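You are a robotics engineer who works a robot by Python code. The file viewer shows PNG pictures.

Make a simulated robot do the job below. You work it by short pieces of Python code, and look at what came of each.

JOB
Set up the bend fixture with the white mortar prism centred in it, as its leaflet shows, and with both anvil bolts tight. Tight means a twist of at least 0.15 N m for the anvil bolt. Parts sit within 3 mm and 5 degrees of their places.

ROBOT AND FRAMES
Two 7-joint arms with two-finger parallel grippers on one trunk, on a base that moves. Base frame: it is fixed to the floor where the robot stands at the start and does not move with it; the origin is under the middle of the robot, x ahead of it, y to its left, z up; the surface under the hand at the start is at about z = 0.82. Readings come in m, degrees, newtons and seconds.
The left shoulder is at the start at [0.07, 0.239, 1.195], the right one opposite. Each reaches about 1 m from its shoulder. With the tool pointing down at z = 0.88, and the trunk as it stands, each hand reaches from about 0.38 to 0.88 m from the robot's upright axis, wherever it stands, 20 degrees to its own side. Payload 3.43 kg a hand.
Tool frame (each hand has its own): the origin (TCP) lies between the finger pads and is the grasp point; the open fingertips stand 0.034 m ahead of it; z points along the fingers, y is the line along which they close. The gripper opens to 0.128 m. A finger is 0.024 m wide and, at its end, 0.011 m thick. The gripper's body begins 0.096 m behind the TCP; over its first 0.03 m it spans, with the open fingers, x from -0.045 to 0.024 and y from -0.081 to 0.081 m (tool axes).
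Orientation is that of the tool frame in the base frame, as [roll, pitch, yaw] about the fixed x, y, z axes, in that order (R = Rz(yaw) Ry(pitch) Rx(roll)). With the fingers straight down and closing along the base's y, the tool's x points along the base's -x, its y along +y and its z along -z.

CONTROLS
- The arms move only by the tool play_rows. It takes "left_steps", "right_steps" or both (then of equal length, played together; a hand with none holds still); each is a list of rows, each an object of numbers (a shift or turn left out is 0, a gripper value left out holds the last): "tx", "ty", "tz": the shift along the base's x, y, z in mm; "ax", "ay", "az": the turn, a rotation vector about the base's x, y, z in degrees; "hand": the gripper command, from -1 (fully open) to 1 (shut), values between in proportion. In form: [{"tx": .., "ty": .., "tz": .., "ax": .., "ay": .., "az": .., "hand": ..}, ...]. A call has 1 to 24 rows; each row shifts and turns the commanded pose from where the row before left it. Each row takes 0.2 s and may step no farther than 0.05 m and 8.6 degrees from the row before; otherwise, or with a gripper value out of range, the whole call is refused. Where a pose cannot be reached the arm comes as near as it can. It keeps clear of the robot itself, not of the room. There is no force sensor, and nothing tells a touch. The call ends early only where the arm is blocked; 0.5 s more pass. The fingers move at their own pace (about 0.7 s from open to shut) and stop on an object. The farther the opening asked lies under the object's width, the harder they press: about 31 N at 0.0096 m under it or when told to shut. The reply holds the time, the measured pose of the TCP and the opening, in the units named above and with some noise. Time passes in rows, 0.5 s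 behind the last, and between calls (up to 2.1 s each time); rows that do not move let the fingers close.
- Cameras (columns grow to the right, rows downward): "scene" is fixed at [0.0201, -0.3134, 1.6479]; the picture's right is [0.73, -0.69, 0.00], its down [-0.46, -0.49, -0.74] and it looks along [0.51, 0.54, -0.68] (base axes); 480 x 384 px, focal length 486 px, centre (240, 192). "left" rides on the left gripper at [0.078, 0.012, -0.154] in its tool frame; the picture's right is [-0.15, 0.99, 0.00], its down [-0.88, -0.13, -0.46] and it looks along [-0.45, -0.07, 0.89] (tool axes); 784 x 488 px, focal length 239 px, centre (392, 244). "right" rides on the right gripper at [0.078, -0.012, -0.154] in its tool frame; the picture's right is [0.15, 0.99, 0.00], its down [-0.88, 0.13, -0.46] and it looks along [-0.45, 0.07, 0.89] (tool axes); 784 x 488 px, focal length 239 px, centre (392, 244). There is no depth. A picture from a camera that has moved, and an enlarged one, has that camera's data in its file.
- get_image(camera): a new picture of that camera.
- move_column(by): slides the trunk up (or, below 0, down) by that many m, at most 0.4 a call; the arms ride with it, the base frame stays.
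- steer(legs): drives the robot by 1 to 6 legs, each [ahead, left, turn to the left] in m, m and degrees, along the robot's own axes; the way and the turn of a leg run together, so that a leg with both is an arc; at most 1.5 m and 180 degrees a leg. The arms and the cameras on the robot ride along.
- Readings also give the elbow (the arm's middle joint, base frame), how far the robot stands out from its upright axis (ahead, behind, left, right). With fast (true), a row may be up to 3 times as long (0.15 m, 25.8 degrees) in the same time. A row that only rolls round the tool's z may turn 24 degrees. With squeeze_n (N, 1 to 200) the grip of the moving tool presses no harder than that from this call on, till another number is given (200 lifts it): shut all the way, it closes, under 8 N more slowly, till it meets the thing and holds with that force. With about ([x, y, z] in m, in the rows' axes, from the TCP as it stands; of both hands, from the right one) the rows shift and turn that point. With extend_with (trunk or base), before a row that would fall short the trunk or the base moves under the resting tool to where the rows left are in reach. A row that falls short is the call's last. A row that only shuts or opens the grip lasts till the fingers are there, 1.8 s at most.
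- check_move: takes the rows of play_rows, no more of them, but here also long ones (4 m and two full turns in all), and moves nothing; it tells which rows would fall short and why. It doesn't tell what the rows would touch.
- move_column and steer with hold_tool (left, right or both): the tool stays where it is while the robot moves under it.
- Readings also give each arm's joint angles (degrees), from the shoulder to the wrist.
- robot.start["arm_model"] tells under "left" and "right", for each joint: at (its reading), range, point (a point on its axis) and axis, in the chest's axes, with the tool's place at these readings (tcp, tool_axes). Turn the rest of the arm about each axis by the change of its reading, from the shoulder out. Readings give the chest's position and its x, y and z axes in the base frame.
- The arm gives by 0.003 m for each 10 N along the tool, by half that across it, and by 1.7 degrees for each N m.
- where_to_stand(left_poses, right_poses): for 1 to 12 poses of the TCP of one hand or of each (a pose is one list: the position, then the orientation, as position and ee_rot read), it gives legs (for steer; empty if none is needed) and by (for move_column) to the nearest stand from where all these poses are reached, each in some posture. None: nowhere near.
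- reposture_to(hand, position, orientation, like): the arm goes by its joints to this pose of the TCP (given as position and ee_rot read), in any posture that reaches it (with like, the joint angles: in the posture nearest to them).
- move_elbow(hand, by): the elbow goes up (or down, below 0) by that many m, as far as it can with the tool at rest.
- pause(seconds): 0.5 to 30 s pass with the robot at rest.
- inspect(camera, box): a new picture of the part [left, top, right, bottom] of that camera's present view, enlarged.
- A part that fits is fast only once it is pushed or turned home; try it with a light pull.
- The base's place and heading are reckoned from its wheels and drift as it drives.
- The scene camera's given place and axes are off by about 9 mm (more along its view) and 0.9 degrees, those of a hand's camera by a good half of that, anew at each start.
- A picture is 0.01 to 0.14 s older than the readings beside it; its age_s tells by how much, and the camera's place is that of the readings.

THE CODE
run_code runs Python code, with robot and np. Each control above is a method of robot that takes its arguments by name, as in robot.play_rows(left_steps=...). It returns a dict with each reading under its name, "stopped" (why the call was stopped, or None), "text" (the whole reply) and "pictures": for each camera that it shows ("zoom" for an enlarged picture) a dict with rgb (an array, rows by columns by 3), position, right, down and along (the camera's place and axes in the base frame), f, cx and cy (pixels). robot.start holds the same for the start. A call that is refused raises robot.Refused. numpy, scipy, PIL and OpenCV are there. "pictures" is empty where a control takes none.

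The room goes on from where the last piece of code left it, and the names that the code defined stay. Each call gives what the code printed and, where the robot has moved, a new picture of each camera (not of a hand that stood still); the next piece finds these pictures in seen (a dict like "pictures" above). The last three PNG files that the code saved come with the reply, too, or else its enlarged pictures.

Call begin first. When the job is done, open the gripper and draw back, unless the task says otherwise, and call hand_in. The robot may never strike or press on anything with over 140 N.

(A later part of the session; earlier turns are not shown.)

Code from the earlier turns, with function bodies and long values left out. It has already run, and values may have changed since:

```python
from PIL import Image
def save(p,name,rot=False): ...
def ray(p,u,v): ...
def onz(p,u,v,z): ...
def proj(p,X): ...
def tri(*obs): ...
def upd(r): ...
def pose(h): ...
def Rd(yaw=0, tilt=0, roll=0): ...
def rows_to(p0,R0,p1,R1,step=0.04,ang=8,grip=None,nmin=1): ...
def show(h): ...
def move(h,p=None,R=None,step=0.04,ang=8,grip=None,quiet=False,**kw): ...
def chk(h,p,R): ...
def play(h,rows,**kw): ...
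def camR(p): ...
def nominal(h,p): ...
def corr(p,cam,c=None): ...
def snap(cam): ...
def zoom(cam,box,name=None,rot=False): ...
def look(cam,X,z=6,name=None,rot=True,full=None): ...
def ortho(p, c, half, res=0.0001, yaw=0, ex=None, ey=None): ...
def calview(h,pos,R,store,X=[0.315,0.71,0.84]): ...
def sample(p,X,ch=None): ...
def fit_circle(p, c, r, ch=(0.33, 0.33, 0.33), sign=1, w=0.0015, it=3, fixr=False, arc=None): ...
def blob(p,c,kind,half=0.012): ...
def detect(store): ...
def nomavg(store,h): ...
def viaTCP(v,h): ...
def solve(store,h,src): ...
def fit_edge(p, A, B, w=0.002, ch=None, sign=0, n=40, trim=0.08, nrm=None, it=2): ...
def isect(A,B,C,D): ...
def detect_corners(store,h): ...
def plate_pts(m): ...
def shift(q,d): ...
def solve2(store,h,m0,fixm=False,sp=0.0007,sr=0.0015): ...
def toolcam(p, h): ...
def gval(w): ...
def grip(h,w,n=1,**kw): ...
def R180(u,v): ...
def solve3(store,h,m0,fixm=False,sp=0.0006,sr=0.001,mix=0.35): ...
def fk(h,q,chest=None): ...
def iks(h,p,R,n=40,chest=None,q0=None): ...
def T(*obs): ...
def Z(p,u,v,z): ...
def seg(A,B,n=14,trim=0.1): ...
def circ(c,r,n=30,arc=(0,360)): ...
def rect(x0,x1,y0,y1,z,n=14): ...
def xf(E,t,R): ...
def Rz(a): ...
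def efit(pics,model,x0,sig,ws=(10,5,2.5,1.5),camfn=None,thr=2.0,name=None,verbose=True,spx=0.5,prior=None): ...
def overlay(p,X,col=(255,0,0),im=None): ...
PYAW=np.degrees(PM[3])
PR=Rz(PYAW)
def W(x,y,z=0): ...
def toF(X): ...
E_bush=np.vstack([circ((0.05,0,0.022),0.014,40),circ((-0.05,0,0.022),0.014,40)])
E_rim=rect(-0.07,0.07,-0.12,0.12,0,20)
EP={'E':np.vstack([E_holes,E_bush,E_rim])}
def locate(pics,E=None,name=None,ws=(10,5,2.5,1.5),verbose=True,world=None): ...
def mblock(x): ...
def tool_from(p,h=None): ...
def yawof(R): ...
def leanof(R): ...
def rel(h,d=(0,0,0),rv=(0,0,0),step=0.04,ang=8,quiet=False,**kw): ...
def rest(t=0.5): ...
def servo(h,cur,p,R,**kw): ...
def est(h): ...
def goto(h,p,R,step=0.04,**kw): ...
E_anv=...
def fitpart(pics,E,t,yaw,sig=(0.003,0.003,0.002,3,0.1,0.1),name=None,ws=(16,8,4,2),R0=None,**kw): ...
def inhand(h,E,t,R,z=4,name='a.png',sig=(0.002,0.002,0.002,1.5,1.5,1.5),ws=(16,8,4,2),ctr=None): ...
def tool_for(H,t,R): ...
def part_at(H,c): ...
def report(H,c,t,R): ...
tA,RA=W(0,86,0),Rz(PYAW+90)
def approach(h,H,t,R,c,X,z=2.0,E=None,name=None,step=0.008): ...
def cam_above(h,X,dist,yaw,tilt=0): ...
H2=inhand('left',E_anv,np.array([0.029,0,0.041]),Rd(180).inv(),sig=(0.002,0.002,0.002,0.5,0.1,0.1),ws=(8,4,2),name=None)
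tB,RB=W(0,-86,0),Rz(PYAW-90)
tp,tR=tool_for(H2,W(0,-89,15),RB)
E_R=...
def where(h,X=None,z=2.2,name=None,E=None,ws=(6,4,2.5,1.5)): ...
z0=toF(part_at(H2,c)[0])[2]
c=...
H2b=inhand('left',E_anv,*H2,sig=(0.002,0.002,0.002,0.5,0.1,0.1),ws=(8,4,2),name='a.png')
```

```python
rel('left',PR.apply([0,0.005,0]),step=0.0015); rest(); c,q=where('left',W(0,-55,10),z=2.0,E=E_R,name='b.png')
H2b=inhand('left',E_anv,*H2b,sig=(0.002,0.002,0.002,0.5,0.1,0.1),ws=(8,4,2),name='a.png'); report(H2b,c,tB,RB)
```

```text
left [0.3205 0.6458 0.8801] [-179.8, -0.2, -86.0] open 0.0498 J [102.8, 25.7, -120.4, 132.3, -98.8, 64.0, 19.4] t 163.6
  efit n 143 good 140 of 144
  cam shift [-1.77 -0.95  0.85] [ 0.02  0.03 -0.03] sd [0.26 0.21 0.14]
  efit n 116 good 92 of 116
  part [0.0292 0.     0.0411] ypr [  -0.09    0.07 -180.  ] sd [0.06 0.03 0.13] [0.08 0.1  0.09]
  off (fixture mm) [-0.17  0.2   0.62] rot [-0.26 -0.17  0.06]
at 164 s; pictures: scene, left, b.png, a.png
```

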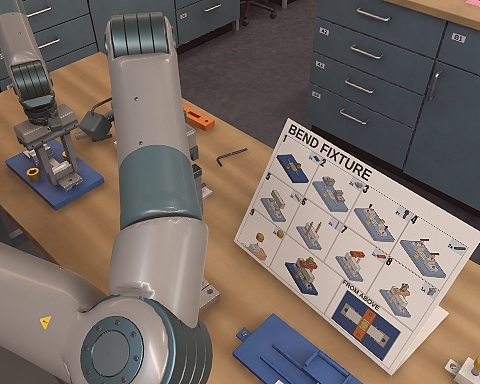

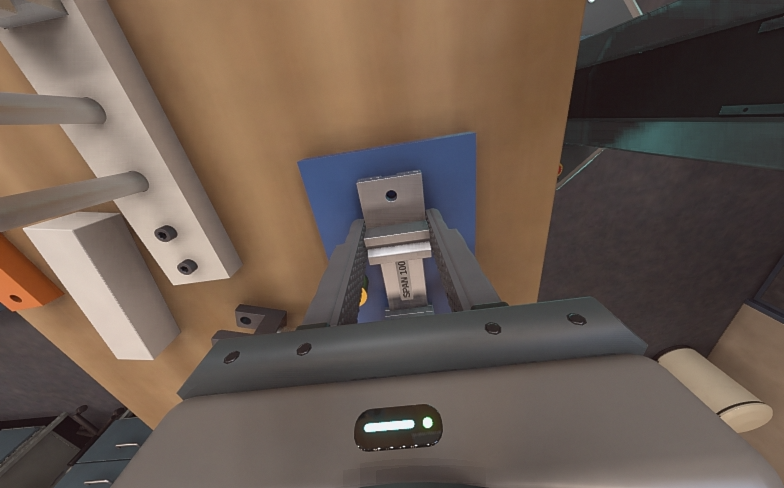

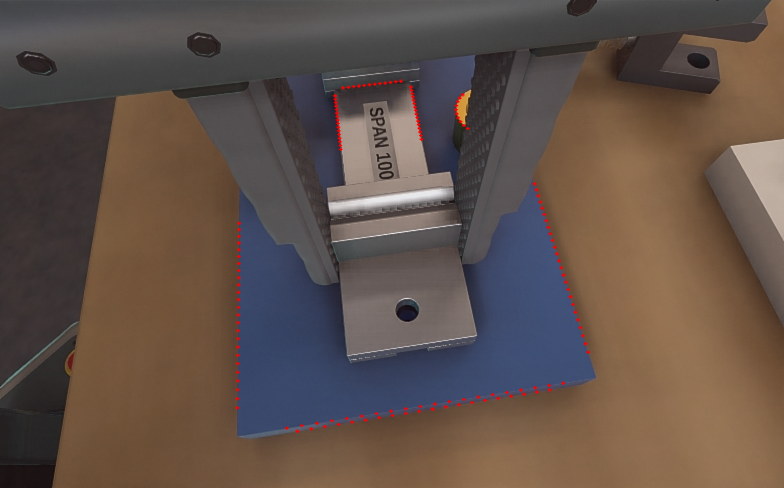

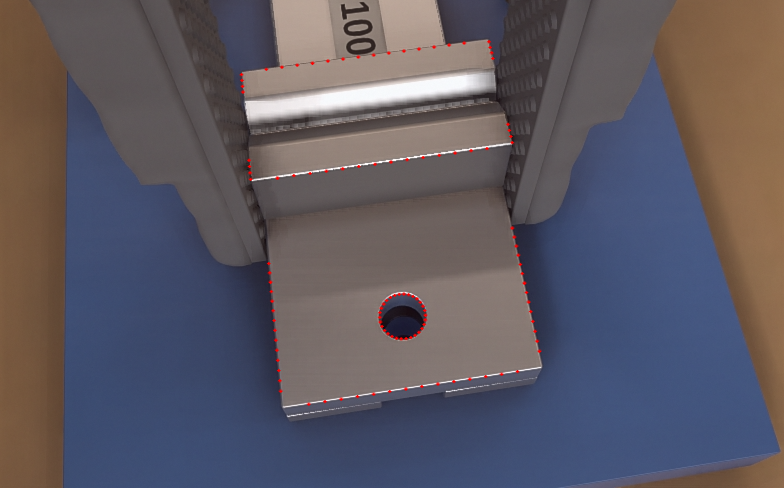

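```python
grip('left',0.068,3); rel('left',[0,0,0.065],step=0.02)
tp,tR=cam_above('left',W(0,-86,0),0.26,PYAW+90); goto('left',tp,tR)
f=snap('left'); p1=look('left',W(0,-86,10),6,'a.png',full=f); p2=look('left',W(0,-30,10),2.0,full=f)
EP['E']=np.vstack([E_bush,E_rim,seg((0.01975,-0.03,0.0068),(0.01975,0.03,0.0068)),seg((-0.01975,-0.03,0.0068),(-0.01975,0.03,0.0068))])
x=locate([p2],name='b.png')
t,R=fitpart([shift(p1,x),shift(p2,x)],E_anv,tB,PYAW-90,ws=(8,4,2)); print(toF(t), toF(shift(p1,x)['position']))
t,R=fitpart([shift(p2,x)],E_anv,tA,PYAW+90,ws=(8,4,2)); print(toF(t))
```

```text
left [0.3227 0.6468 0.9469] [179.8, 0.2, -86.0] open 0.0677 J [110.8, 27.1, -116.2, 133.3, -87.1, 65.9, 15.0] t 166.5
left [0.325  0.6977 0.9449] [179.8, -0.3, -85.7] open 0.0677 J [112.1, 35.3, -118.9, 135.4, -88.1, 66.2, 9.2] t 169.2
  efit n 172 good 162 of 188
  cam shift [-0.38 -1.3   0.97] [ 0.07  0.01 -0.01] sd [0.29 0.24 0.15]
  efit n 209 good 170 of 232
  part [0.3231 0.6167 0.8397] ypr [-85.91  -0.11  -0.01] sd [0.03 0.03 0.18] [0.07 0.09 0.09]
[ -0.1946 -85.7198  -0.0114] [  1.4356 -86.0474 260.65  ]
  efit n 113 good 107 of 116
  part [0.3114 0.7882 0.8396] ypr [94.12 -0.1  -0.  ] sd [0.08 0.37 0.54] [0.18 0.09 0.1 ]
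[ 0.1326 86.1638 -0.0535]
at 169 s; pictures: scene, left, a.png, b.png
```

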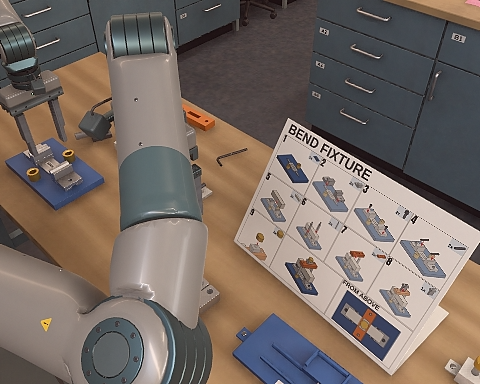

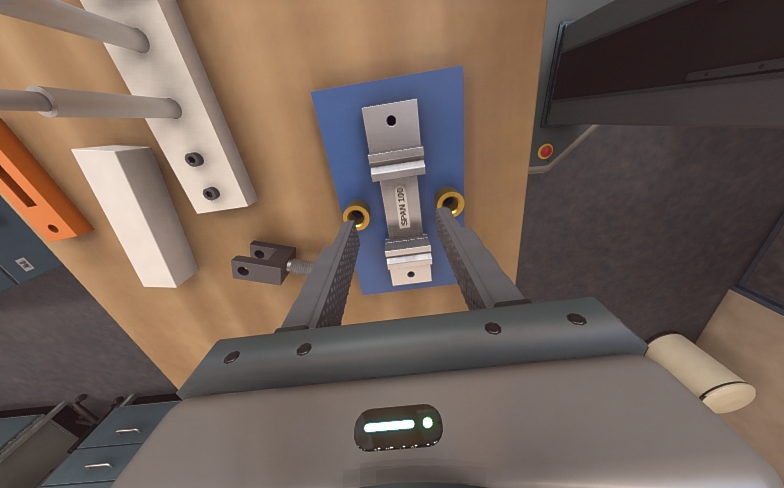

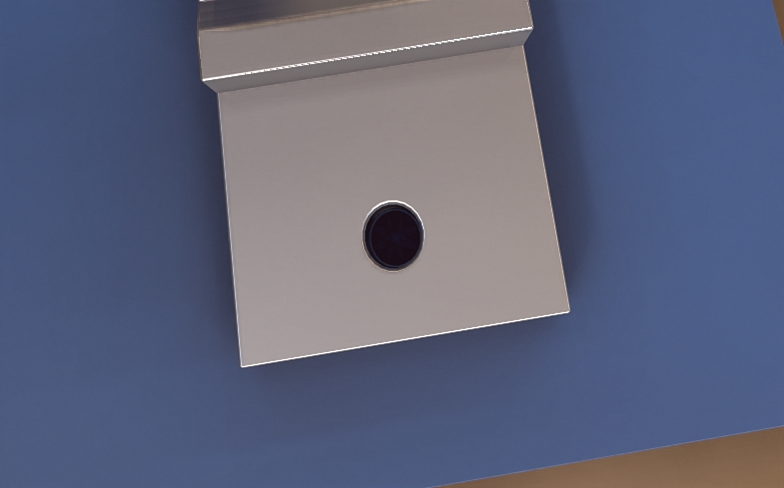

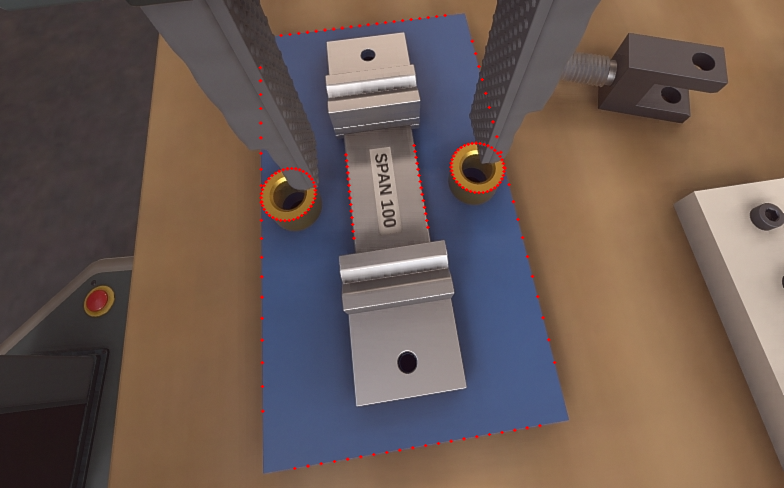

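```python
move('left',[0.36,0.70,1.04],Rd(60))
HV=[]
def holderview(pos,R):
    move('left',pos,R); rest(); f=snap('left')
    HV.append(dict(f=f,bolts=look('left',[0.52,0.65,0.85],6,full=f),posts=look('left',[0.522,0.56,0.90],3.2,full=f),nose=look('left',[0.525,0.485,0.87],5,full=f),roll=look('left',[0.527,0.425,0.85],6,full=f)))
holderview([0.47,0.58,1.03],Rd(0,10))
holderview([0.58,0.56,1.04],Rd(0,0))
def grid(ps,name):
    a=[np.asarray(p['rgb'])[::-1,::-1] for p in ps]
    if len(a)==4: im=np.vstack([np.hstack(a[:2]),np.hstack(a[2:])])
    else: im=np.vstack(a)
    Image.fromarray(im.astype('uint8')).save(name)
for i,n in enumerate('ab'): grid([HV[i][k] for k in('bolts','posts','nose','roll')],n+'.png')
```

```text
left [0.3602 0.7014 1.0374] [180.0, 0.2, -119.9] open 0.0677 J [118.7, 37.6, -110.8, 128.2, -73.6, 74.8, -36.0] t 170.7
left [0.467  0.5787 1.0304] [179.8, 9.5, 179.9] open 0.0677 J [111.1, 20.0, -105.6, 109.3, -83.5, 75.6, -93.5] t 172.8
left [0.5817 0.5606 1.0437] [180.0, 0.0, 180.0] open 0.0677 J [106.0, 11.3, -103.4, 74.5, -72.3, 84.5, -119.8] t 175.2
at 176 s; pictures: scene, left, a.png, b.png
```

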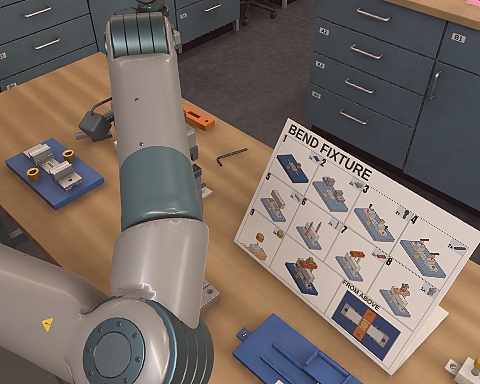

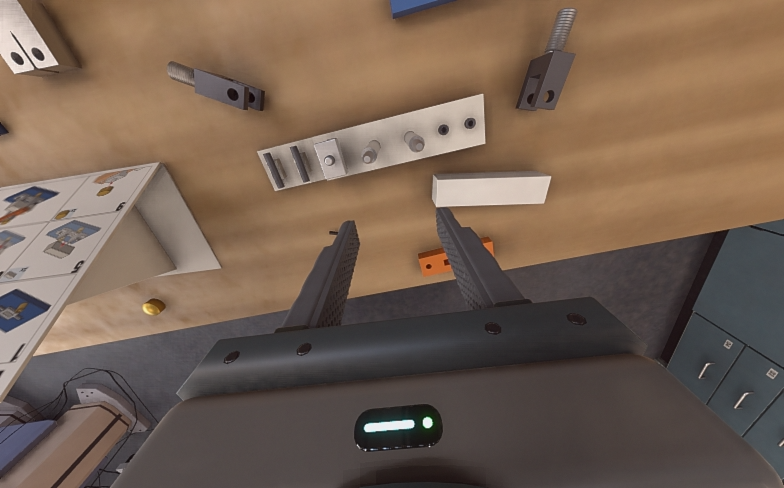

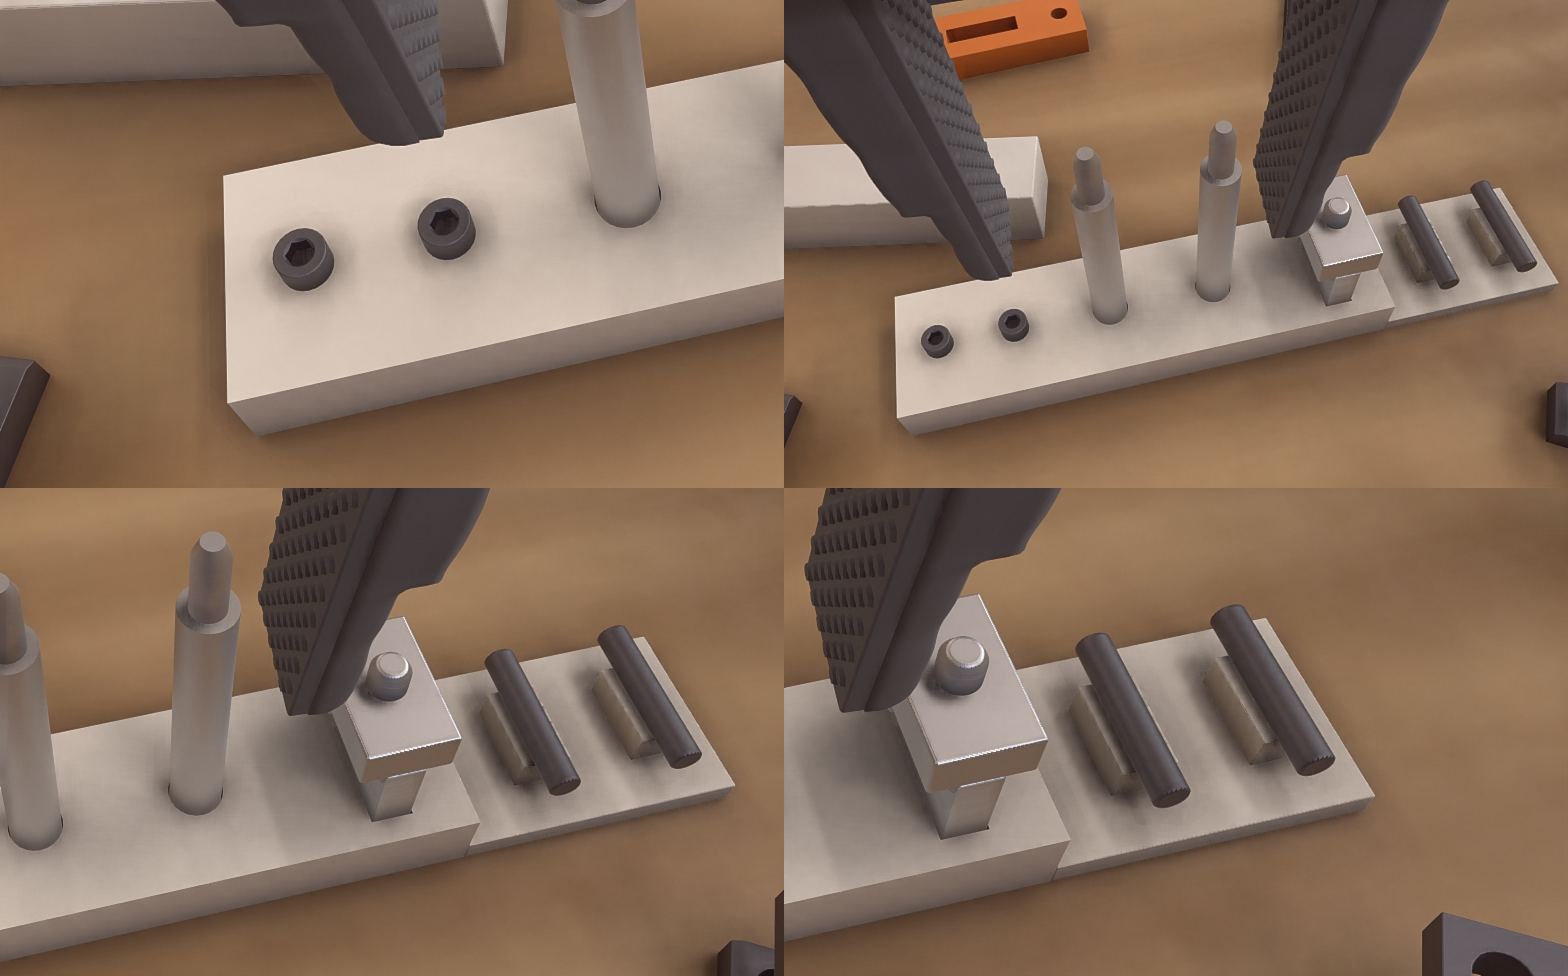

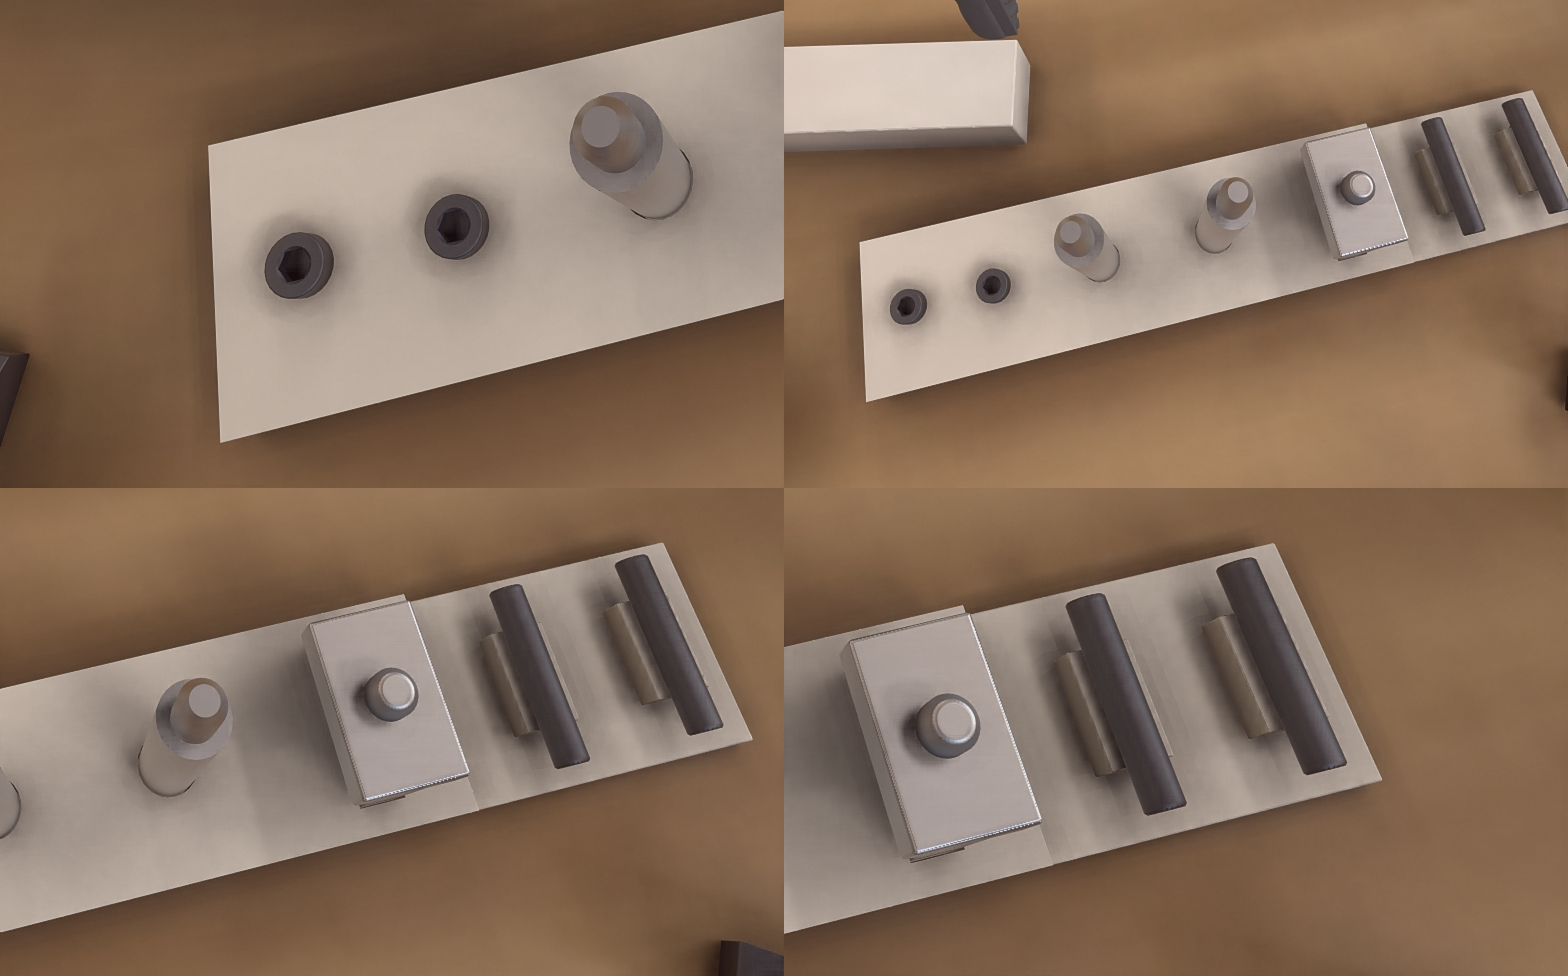

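```python
def TH(k,a,b):
    ox,oy=dict(bolts=(0,0),posts=(784,0),nose=(0,488),roll=(784,488))[k]
    return T((HV[0][k],a[0]-ox,a[1]-oy),(HV[1][k],b[0]-ox,b[1]-oy))
HP={}
for n,(k,a,b) in dict(cFL=('bolts',(223,175),(208,145)),cNL=('bolts',(227.5,403),(220.5,443)),b1=('bolts',(299.5,250),(292.5,263.5)),b2=('bolts',(445,219),(453,224.5)),
  p1top=('posts',(1085,153),(1072,232)),p2top=('posts',(1223.5,127),(1236,192)),p1sh=('posts',(1092,197),(1080,240)),p2sh=('posts',(1220,171),(1231,201)),
  stepN=('roll',(1070,841),(1053,865)),pin=('roll',(964,652),(955,719)),nNL=('roll',(934,763),(917,853)),nNR=('roll',(1047,740),(1041,821)),nFR=('roll',(978,595),(970,614)),eNR=('roll',(1375,797),(1382.5,780)),eFR=('roll',(1266,618),(1274,543)),
  r1N=('roll',(1172,794),(1165,809)),r2N=('roll',(1316,762),(1326,770)),r1F=('roll',(1093,644),(1085,599)),r2F=('roll',(1228,616),(1236,563))).items():
    X,e=TH(k,a,b); HP[n]=X; print(n,X,e)
```

```text
cFL [0.5474 0.6927 0.8466] [[-1.9, -0.1], [2.1, -0.1]]
cNL [0.488  0.6886 0.8461] [[-1.8, -0.0], [2.0, -0.3]]
b1 [0.5194 0.6708 0.8547] [[-1.0, -0.0], [1.1, -0.1]]
b2 [0.5218 0.6359 0.8548] [[-0.5, -0.0], [0.6, -0.0]]
p1top [0.5247 0.5912 0.965 ] [[-1.2, -0.0], [1.4, -0.1]]
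p2top [0.5282 0.5423 0.9647] [[0.6, -0.0], [-0.7, 0.0]]
p1sh [0.5249 0.5914 0.9379] [[-0.8, -0.0], [0.9, -0.0]]
p2sh [0.5291 0.5418 0.9372] [[-0.5, 0.0], [0.6, -0.0]]
stepN [0.5039 0.4607 0.8456] [[0.2, -0.0], [-0.3, -0.0]]
pin [0.5324 0.4873 0.8949] [[-0.6, 0.1], [0.7, -0.0]]
nNL [0.5096 0.4996 0.8862] [[-1.2, 0.1], [1.4, -0.0]]
nNR [0.5115 0.4727 0.8855] [[0.6, -0.1], [-0.7, -0.0]]
nFR [0.5539 0.4757 0.8856] [[-0.4, 0.1], [0.5, -0.0]]
eNR [0.5101 0.3716 0.8296] [[0.9, -0.1], [-1.0, -0.0]]
eFR [0.569  0.3762 0.8306] [[1.2, -0.2], [-1.4, 0.1]]
r1N [0.5112 0.4324 0.8479] [[1.5, -0.2], [-1.7, -0.0]]
r2N [0.5135 0.3936 0.8487] [[1.2, -0.2], [-1.3, -0.0]]
r1F [0.5602 0.4344 0.8445] [[0.9, -0.1], [-1.0, 0.0]]
r2F [0.5631 0.3945 0.8442] [[1.1, -0.2], [-1.2, 0.1]]
at 176 s; pictures: none, as the robot has not moved
```

```python
# holder frame: origin on its top at bolt 1, y along the holder toward its left end
E_hold=np.vstack([seg((0.03,-0.06,0),(0.03,0.02,0),24),seg((-0.03,-0.06,0),(-0.03,0.02,0),24),seg((-0.03,0.02,0),(0.03,0.02,0),24),seg((-0.03,-0.06,-0.025),(-0.03,0.02,-0.025),12)])
def E_head(c,z): return circ((c[0],c[1],z),0.0063,36)
move('left',[0.50,0.69,1.04],Rd(4)); grip('left',0.026,2)
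goto('left',[0.5194,0.6708,0.8547+0.034+0.03],Rd(4),step=0.03)
f=snap('left'); p=look('left',[0.5194,0.66,0.85],3.5,full=f)
t,R=fitpart([p],E_hold,[0.5194,0.6708,0.8457],4,name='a.png'); c=tool_from(p)
p6=look('left',[0.5194,0.6708,0.85],6,'b.png',full=f)
```

```text
left [0.4993 0.6905 1.038 ] [180.0, 0.0, -176.2] open 0.0677 J [109.9, 31.7, -106.1, 101.8, -74.6, 81.4, -109.8] t 177.0
left [0.5199 0.6709 0.9196] [-179.7, 0.2, -176.2] open 0.0259 J [99.8, 27.8, -110.1, 98.0, -83.5, 73.2, -108.7] t 181.2
  efit n 75 good 65 of 84
  part [0.5201 0.6707 0.8436] ypr [ 4.02 -0.08  0.01] sd [0.11 0.06 0.33] [0.1  0.1  0.09]
at 181 s; pictures: scene, left, a.png, b.png
```

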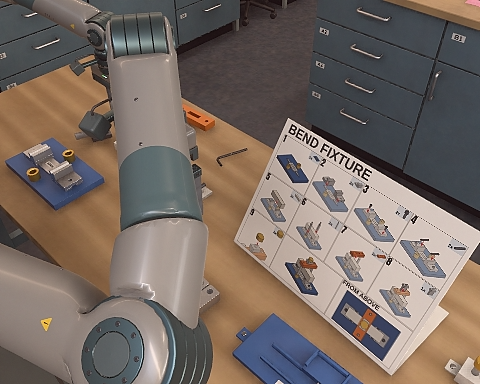

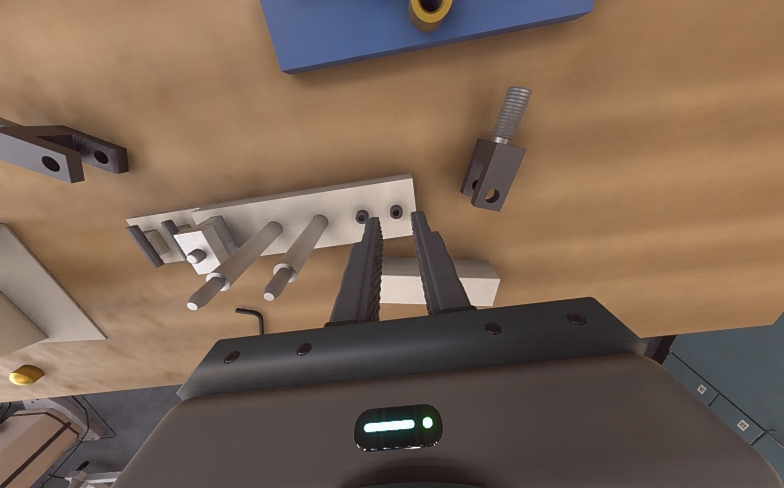

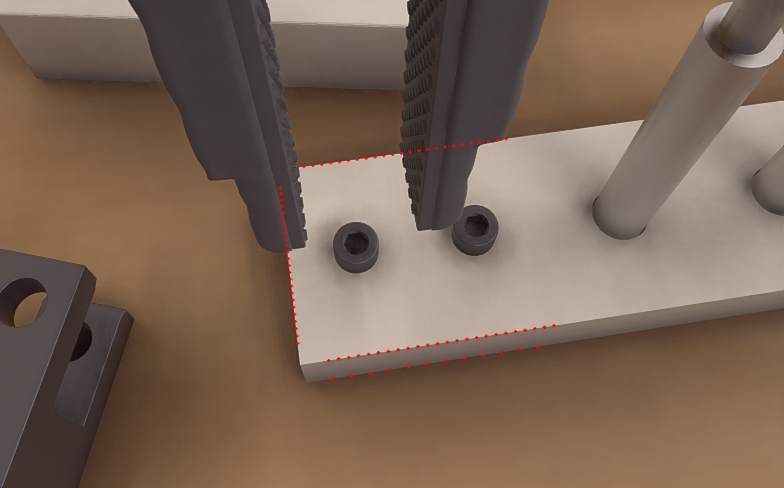

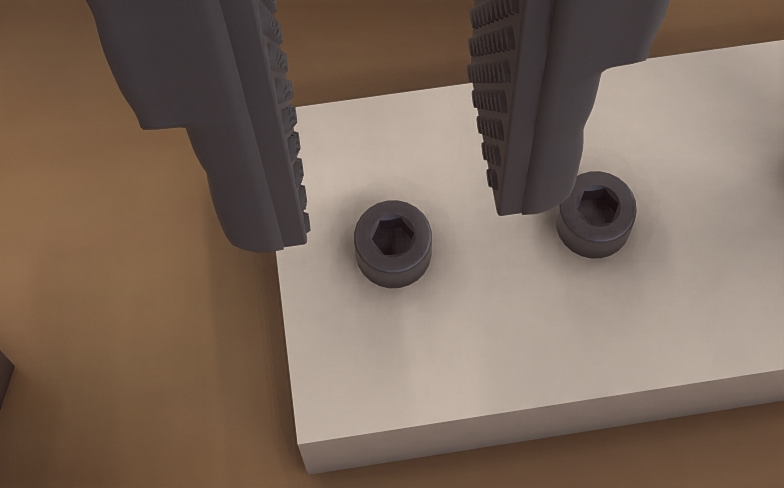

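```python
def fit_head(p,c0,ws=(14,6,3,1.5),name=None,zs=0.0001,h=0.008):
    # bolt head, upright: top rim's far half and the foot's near half, as seen from p
    c0=np.array(c0,float); d=np.array(p['position'])-c0; a=np.degrees(np.arctan2(d[1],d[0]))
    def m(x): return np.vstack([circ(x,0.0064,30,(a+80,a+280)),circ(x-np.array([0,0,h]),0.0065,16,(a-60,a+60))])
    x,sd=efit([p],m,c0,[0.003,0.003,zs],ws=ws,name=name); return x
b=fit_head(p6,t+[0,0,0.008],name='c.png'); print(b,b-t)
HOLD=(t.copy(),R)
servo('left',c,[b[0],b[1],t[2]+0.034+0.006],Rd(4),step=0.01); rest()
f=snap('left'); p=look('left',t,3.5,full=f); t,R=fitpart([p],E_hold,t,4,ws=(10,5,2.5,1.5)); c=tool_from(p)
p6=look('left',t,6,full=f); b=fit_head(p6,t+[0,0,0.008],name='b.png'); print('head in tool',c[1].inv().apply(b-c[0])*1000,leanof(c[1]))
```

```text
efit n 46 good 41 of 46
[0.5201 0.6707 0.8516] [-0.     -0.0001  0.008 ]
left [0.5212 0.6709 0.883 ] [180.0, -0.2, -176.1] open 0.0259 J [96.6, 26.9, -112.0, 96.4, -86.0, 70.6, -108.7] t 182.5
  efit n 66 good 58 of 84
  part [0.5196 0.6714 0.8422] ypr [ 4.03 -0.1   0.  ] sd [0.1  0.06 0.26] [0.09 0.1  0.09]
  efit n 46 good 43 of 46
head in tool [-0.3458 -0.5207 32.0244] [-0.22  0.09]
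at 183 s; pictures: scene, left, c.png, b.png
```

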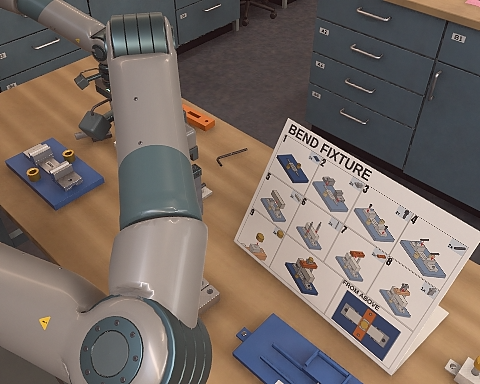

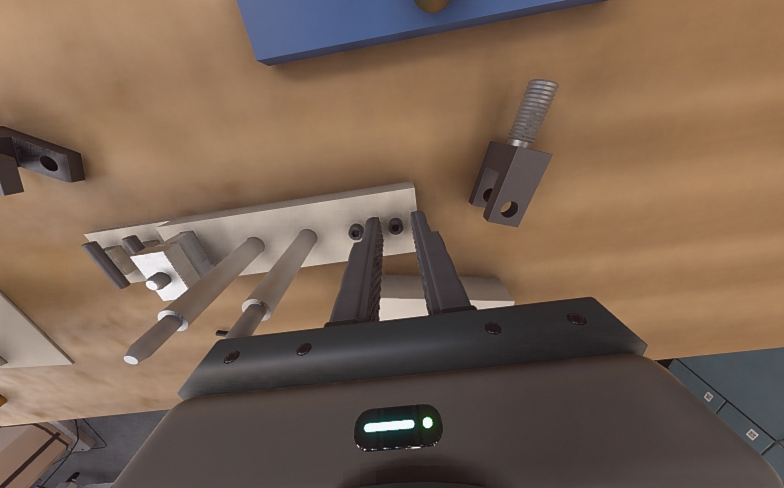

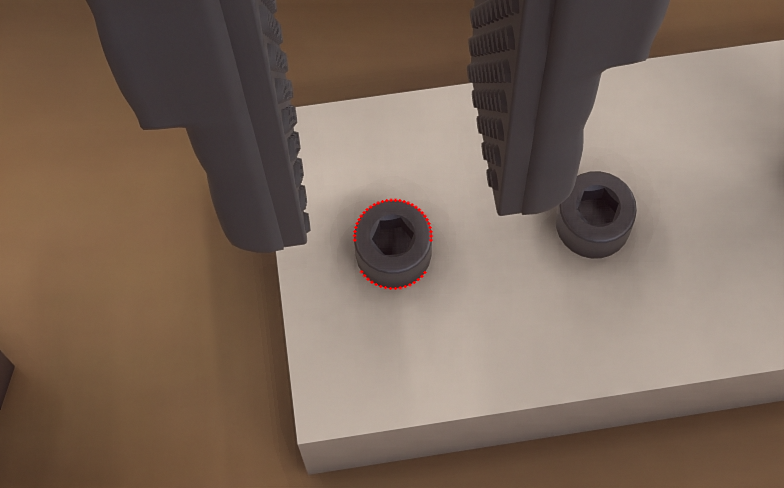

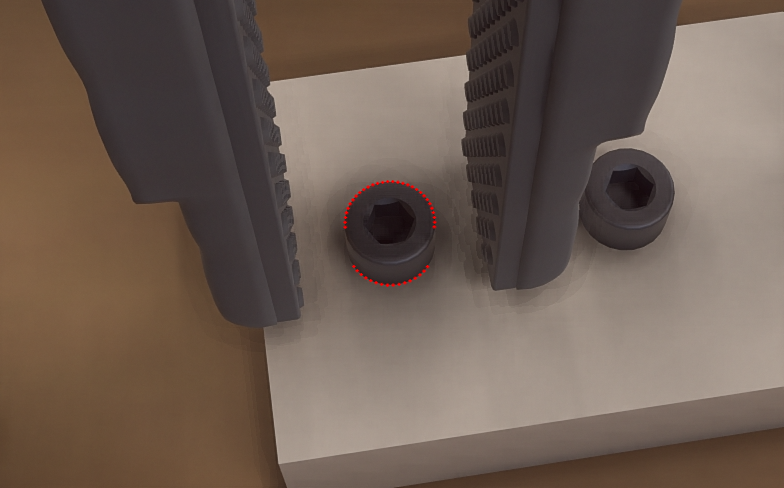

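```python
servo('left',c,[b[0],b[1],b[2]+0.0275],Rd(4),step=0.003); rest()
f=snap('left'); p=look('left',t,3.5,full=f); t,R=fitpart([p],E_hold,t,4,ws=(10,5,2.5,1.5)); c=tool_from(p)
p6=look('left',t,6,full=f); b=fit_head(p6,t+[0,0,0.008],name='b.png'); print('head in tool',c[1].inv().apply(b-c[0])*1000,leanof(c[1]))
```

```text
left [0.5205 0.6708 0.8782] [180.0, -0.2, -176.1] open 0.0259 J [96.2, 26.7, -112.1, 96.2, -86.3, 70.3, -108.7] t 183.7
  efit n 67 good 58 of 84
  part [0.5197 0.6717 0.842 ] ypr [ 4.07 -0.1  -0.01] sd [0.1  0.06 0.25] [0.09 0.1  0.09]
  efit n 46 good 43 of 46
head in tool [-0.3361  0.2028 27.9179] [-0.32 -0.03]
at 184 s; pictures: scene, left, b.png
```

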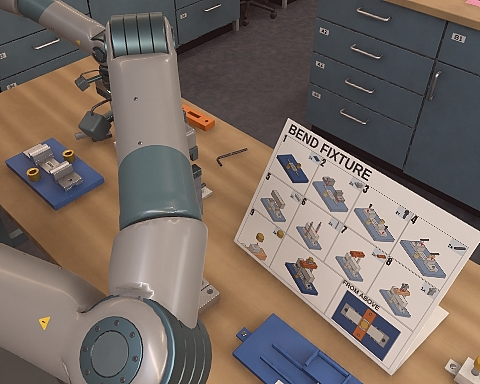

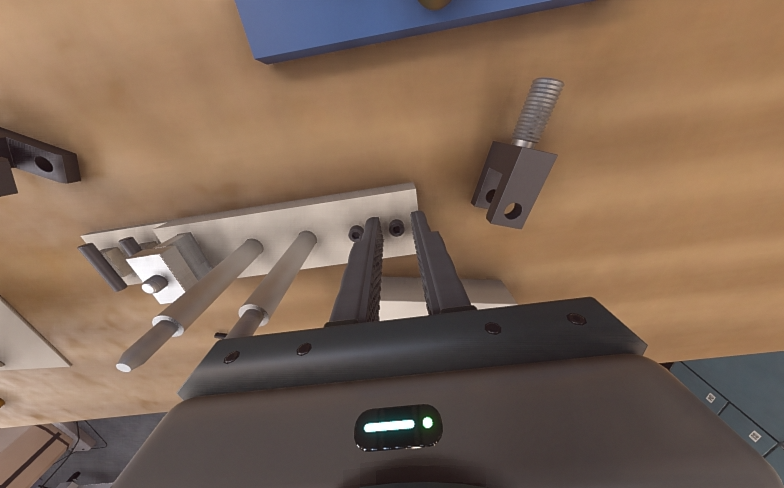

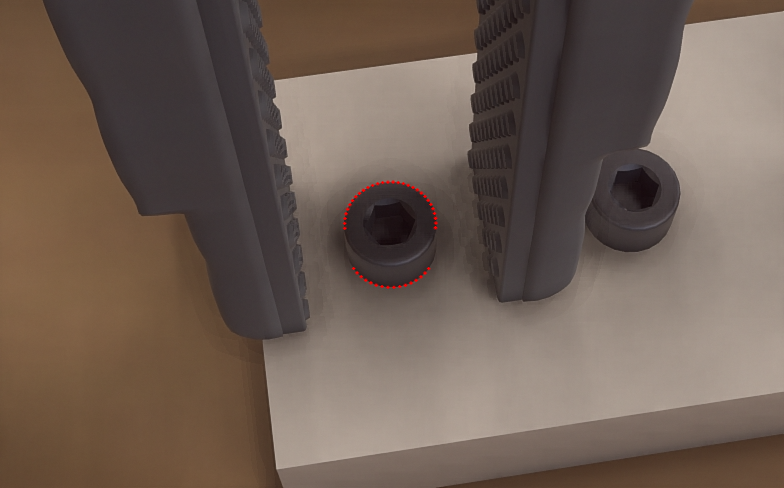

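```python
rel('left',[0,0,-0.0007],quiet=True)
grip('left',0.017,2); print(grip('left',0.0,4))
def tooltip(h,name,z=6,pt=(0,0,0.04)):
    f=snap(h); c=tool_from(f); return look(h,c[0]+c[1].apply(pt),z,name,full=f)
tooltip('left','a.png')
rel('left',[0,0,0.012],step=0.003); tooltip('left','b.png')
rel('left',[0,0,0.028],step=0.004); pB=tooltip('left','c.png')
```

```text
0.0121
left [0.5201 0.6697 0.8889] [179.7, 0.0, -176.3] open 0.0121 J [97.0, 26.7, -111.7, 96.5, -85.9, 71.2, -108.5] t 187.7
left [0.5196 0.6699 0.917 ] [179.6, 0.0, -176.1] open 0.0121 J [99.2, 27.3, -110.3, 97.6, -84.0, 73.3, -108.5] t 189.5
at 190 s; pictures: scene, left, a.png, b.png, c.png
```

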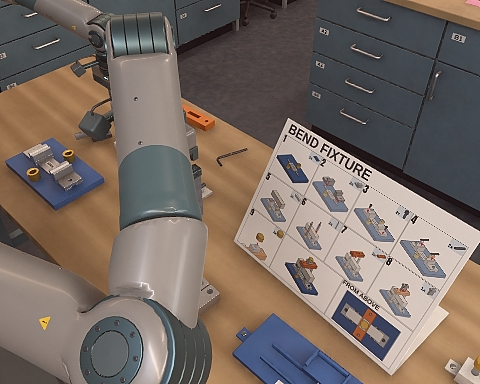

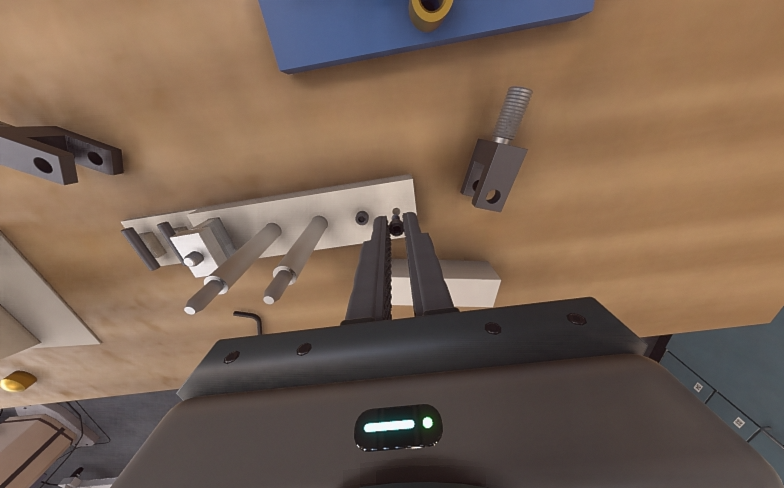

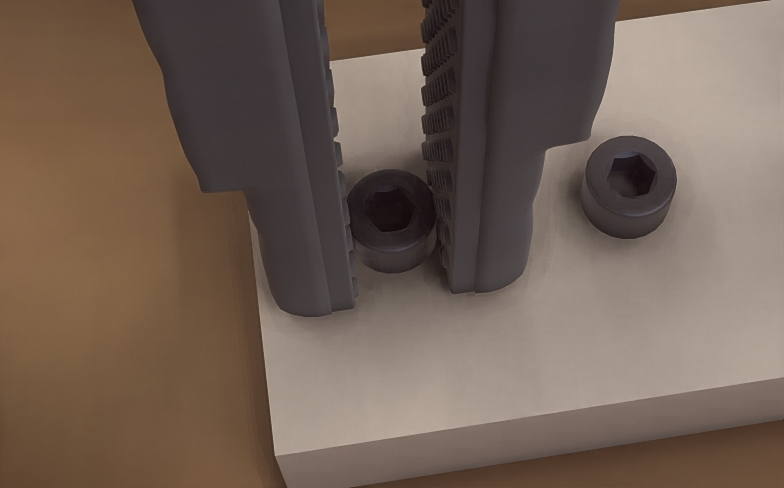

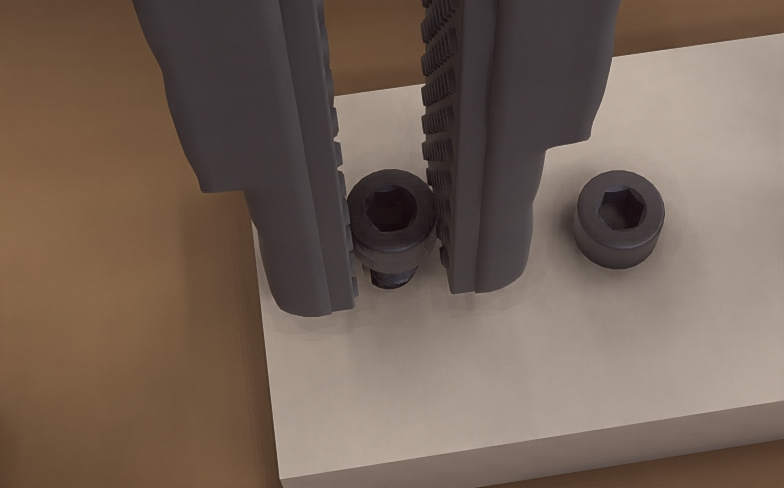

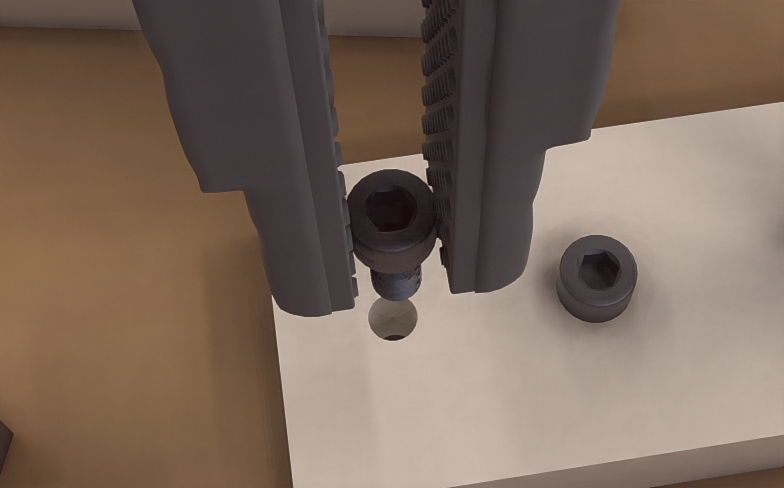

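```python
q=toolcam(pB,'left')
bh=fit_head(q,[0,0,0.0272],h=-0.008,name='c.png'); print(bh*1000)
for L in (0.016,0.018,0.02,0.022,0.025):
    uv=proj(q,bh+[0.004,0,0.008+L]); print(L,784-uv[0],488-uv[1])
rel('left',[0,0,0.05]); move('left',[0.40,0.72,0.97],Rd(30)); move('left',W(0,86,0)+[0,0,0.11],Rd(PYAW+90))
chk('right',[0.29,0.58,0.94],Rd(80,55))
move('right',[0.30,0.40,1.05],Rd(50,20)); move('right',[0.29,0.58,0.95],Rd(80,55)); rest()
cl=tool_from(snap('left')); pR=look('right',cl[0]+cl[1].apply([0,0,0.035]),6,'a.png')
```

```text
efit n 45 good 37 of 46
[ 0.2274  0.1986 27.2331]
0.016 397.9821034072934 297.0362404963792
0.018 398.222765970693 301.5890800420746
0.02 398.45960026860115 306.06949669708627
0.022 398.6926969256548 310.47920489271104
0.025 399.03552511906486 316.9648075318925
left [0.521  0.6694 0.9649] [179.6, 0.0, -176.1] open 0.0121 J [103.5, 27.7, -108.7, 97.8, -79.9, 76.6, -109.5] t 190.5
left [0.4006 0.7194 0.9715] [180.0, 0.0, -150.0] open 0.0121 J [108.4, 39.6, -111.2, 123.1, -83.2, 74.5, -70.2] t 192.1
left [0.3103 0.7878 0.9496] [-180.0, 0.4, -85.9] open 0.0121 J [111.0, 51.9, -117.7, 139.8, -90.0, 73.7, -1.3] t 194.4
right hand would fall short: row 2, 3, 4 (row 2: joint 4 at its end (1 is at the shoulder); short by 0.092 m and 18.0 degrees; another posture of the arm reaches the last pose; with extend_with the robot looks for a place from which the rows are in reach)
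>> ['right hand out of reach, approached as far as the arm can: row 5 (row 5: joint 4 at its end (1 is at the shoulder); short by 0.019 m and 4.0 degrees)']
right [0.3012 0.3137 1.0875] [177.9, 13.1, -148.4] open 0.1273 J [99.7, 60.3, -73.6, 144.4, -76.3, 90.9, -125.8] t 196.2
>> ['right hand out of reach, approached as far as the arm can: row 1 (row 1: joint 4 at its end (1 is at the shoulder); short by 0.034 m and 7.0 degrees)']
right [0.3024 0.3146 1.0869] [177.6, 13.5, -147.8] open 0.1273 J [99.4, 60.2, -73.5, 144.4, -76.7, 90.4, -126.1] t 196.6
at 197 s; pictures: scene, right, left, c.png, a.png
```

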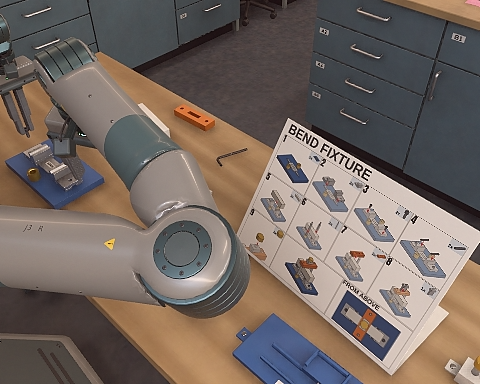

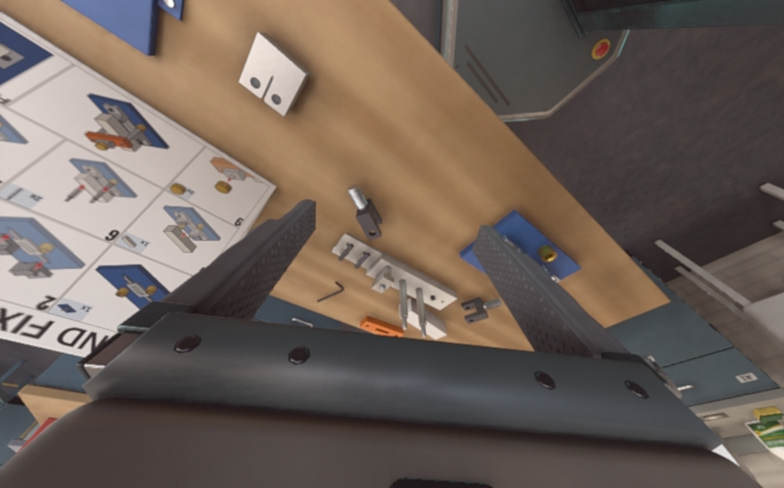

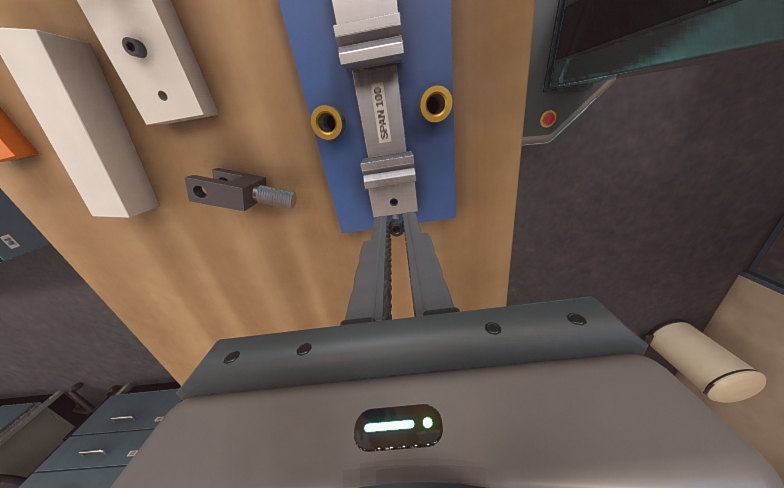

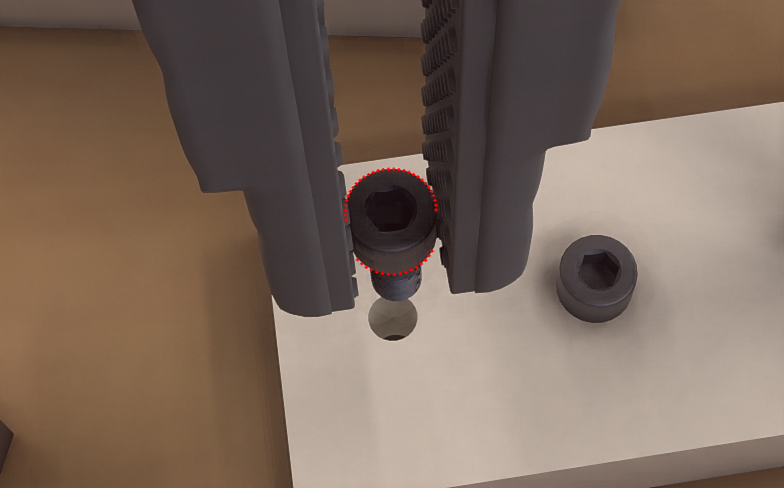

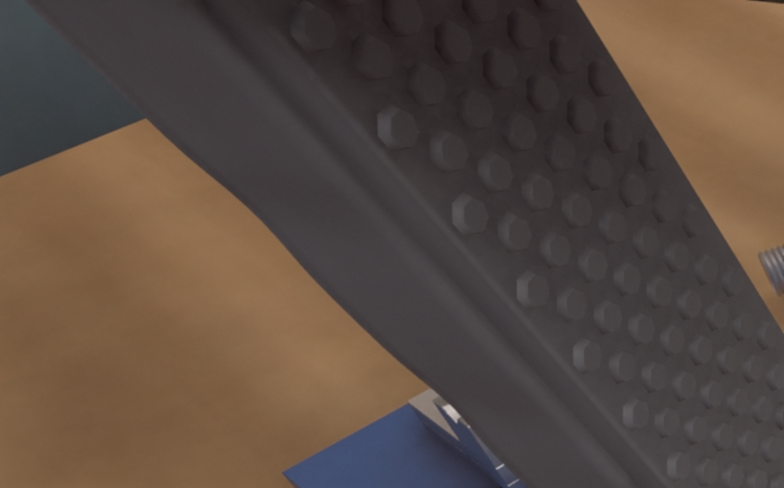

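```python
move('right',[0.40,0.42,1.08],Rd(50,15)); move('right',[0.37,0.55,1.0],Rd(80,40)); move('right',[0.33,0.59,0.95],Rd(85,50)); rest()
cl=tool_from(snap('left')); pR=look('right',cl[0]+cl[1].apply([0,0,0.035]),6,'a.png')
```

```text
right [0.3998 0.4203 1.0811] [180.0, 14.7, -129.8] open 0.1273 J [94.9, 41.5, -75.5, 127.7, -85.3, 89.9, -142.7] t 198.5
right [0.3679 0.553  1.0001] [179.7, 40.0, -100.5] open 0.1273 J [76.7, 37.7, -76.2, 132.6, -104.0, 62.3, -164.7] t 200.2
right [0.33   0.5899 0.9487] [180.0, 50.0, -94.8] open 0.1273 J [64.9, 36.9, -78.3, 134.8, -116.2, 51.8, -168.4] t 201.4
at 202 s; pictures: scene, right, a.png
```

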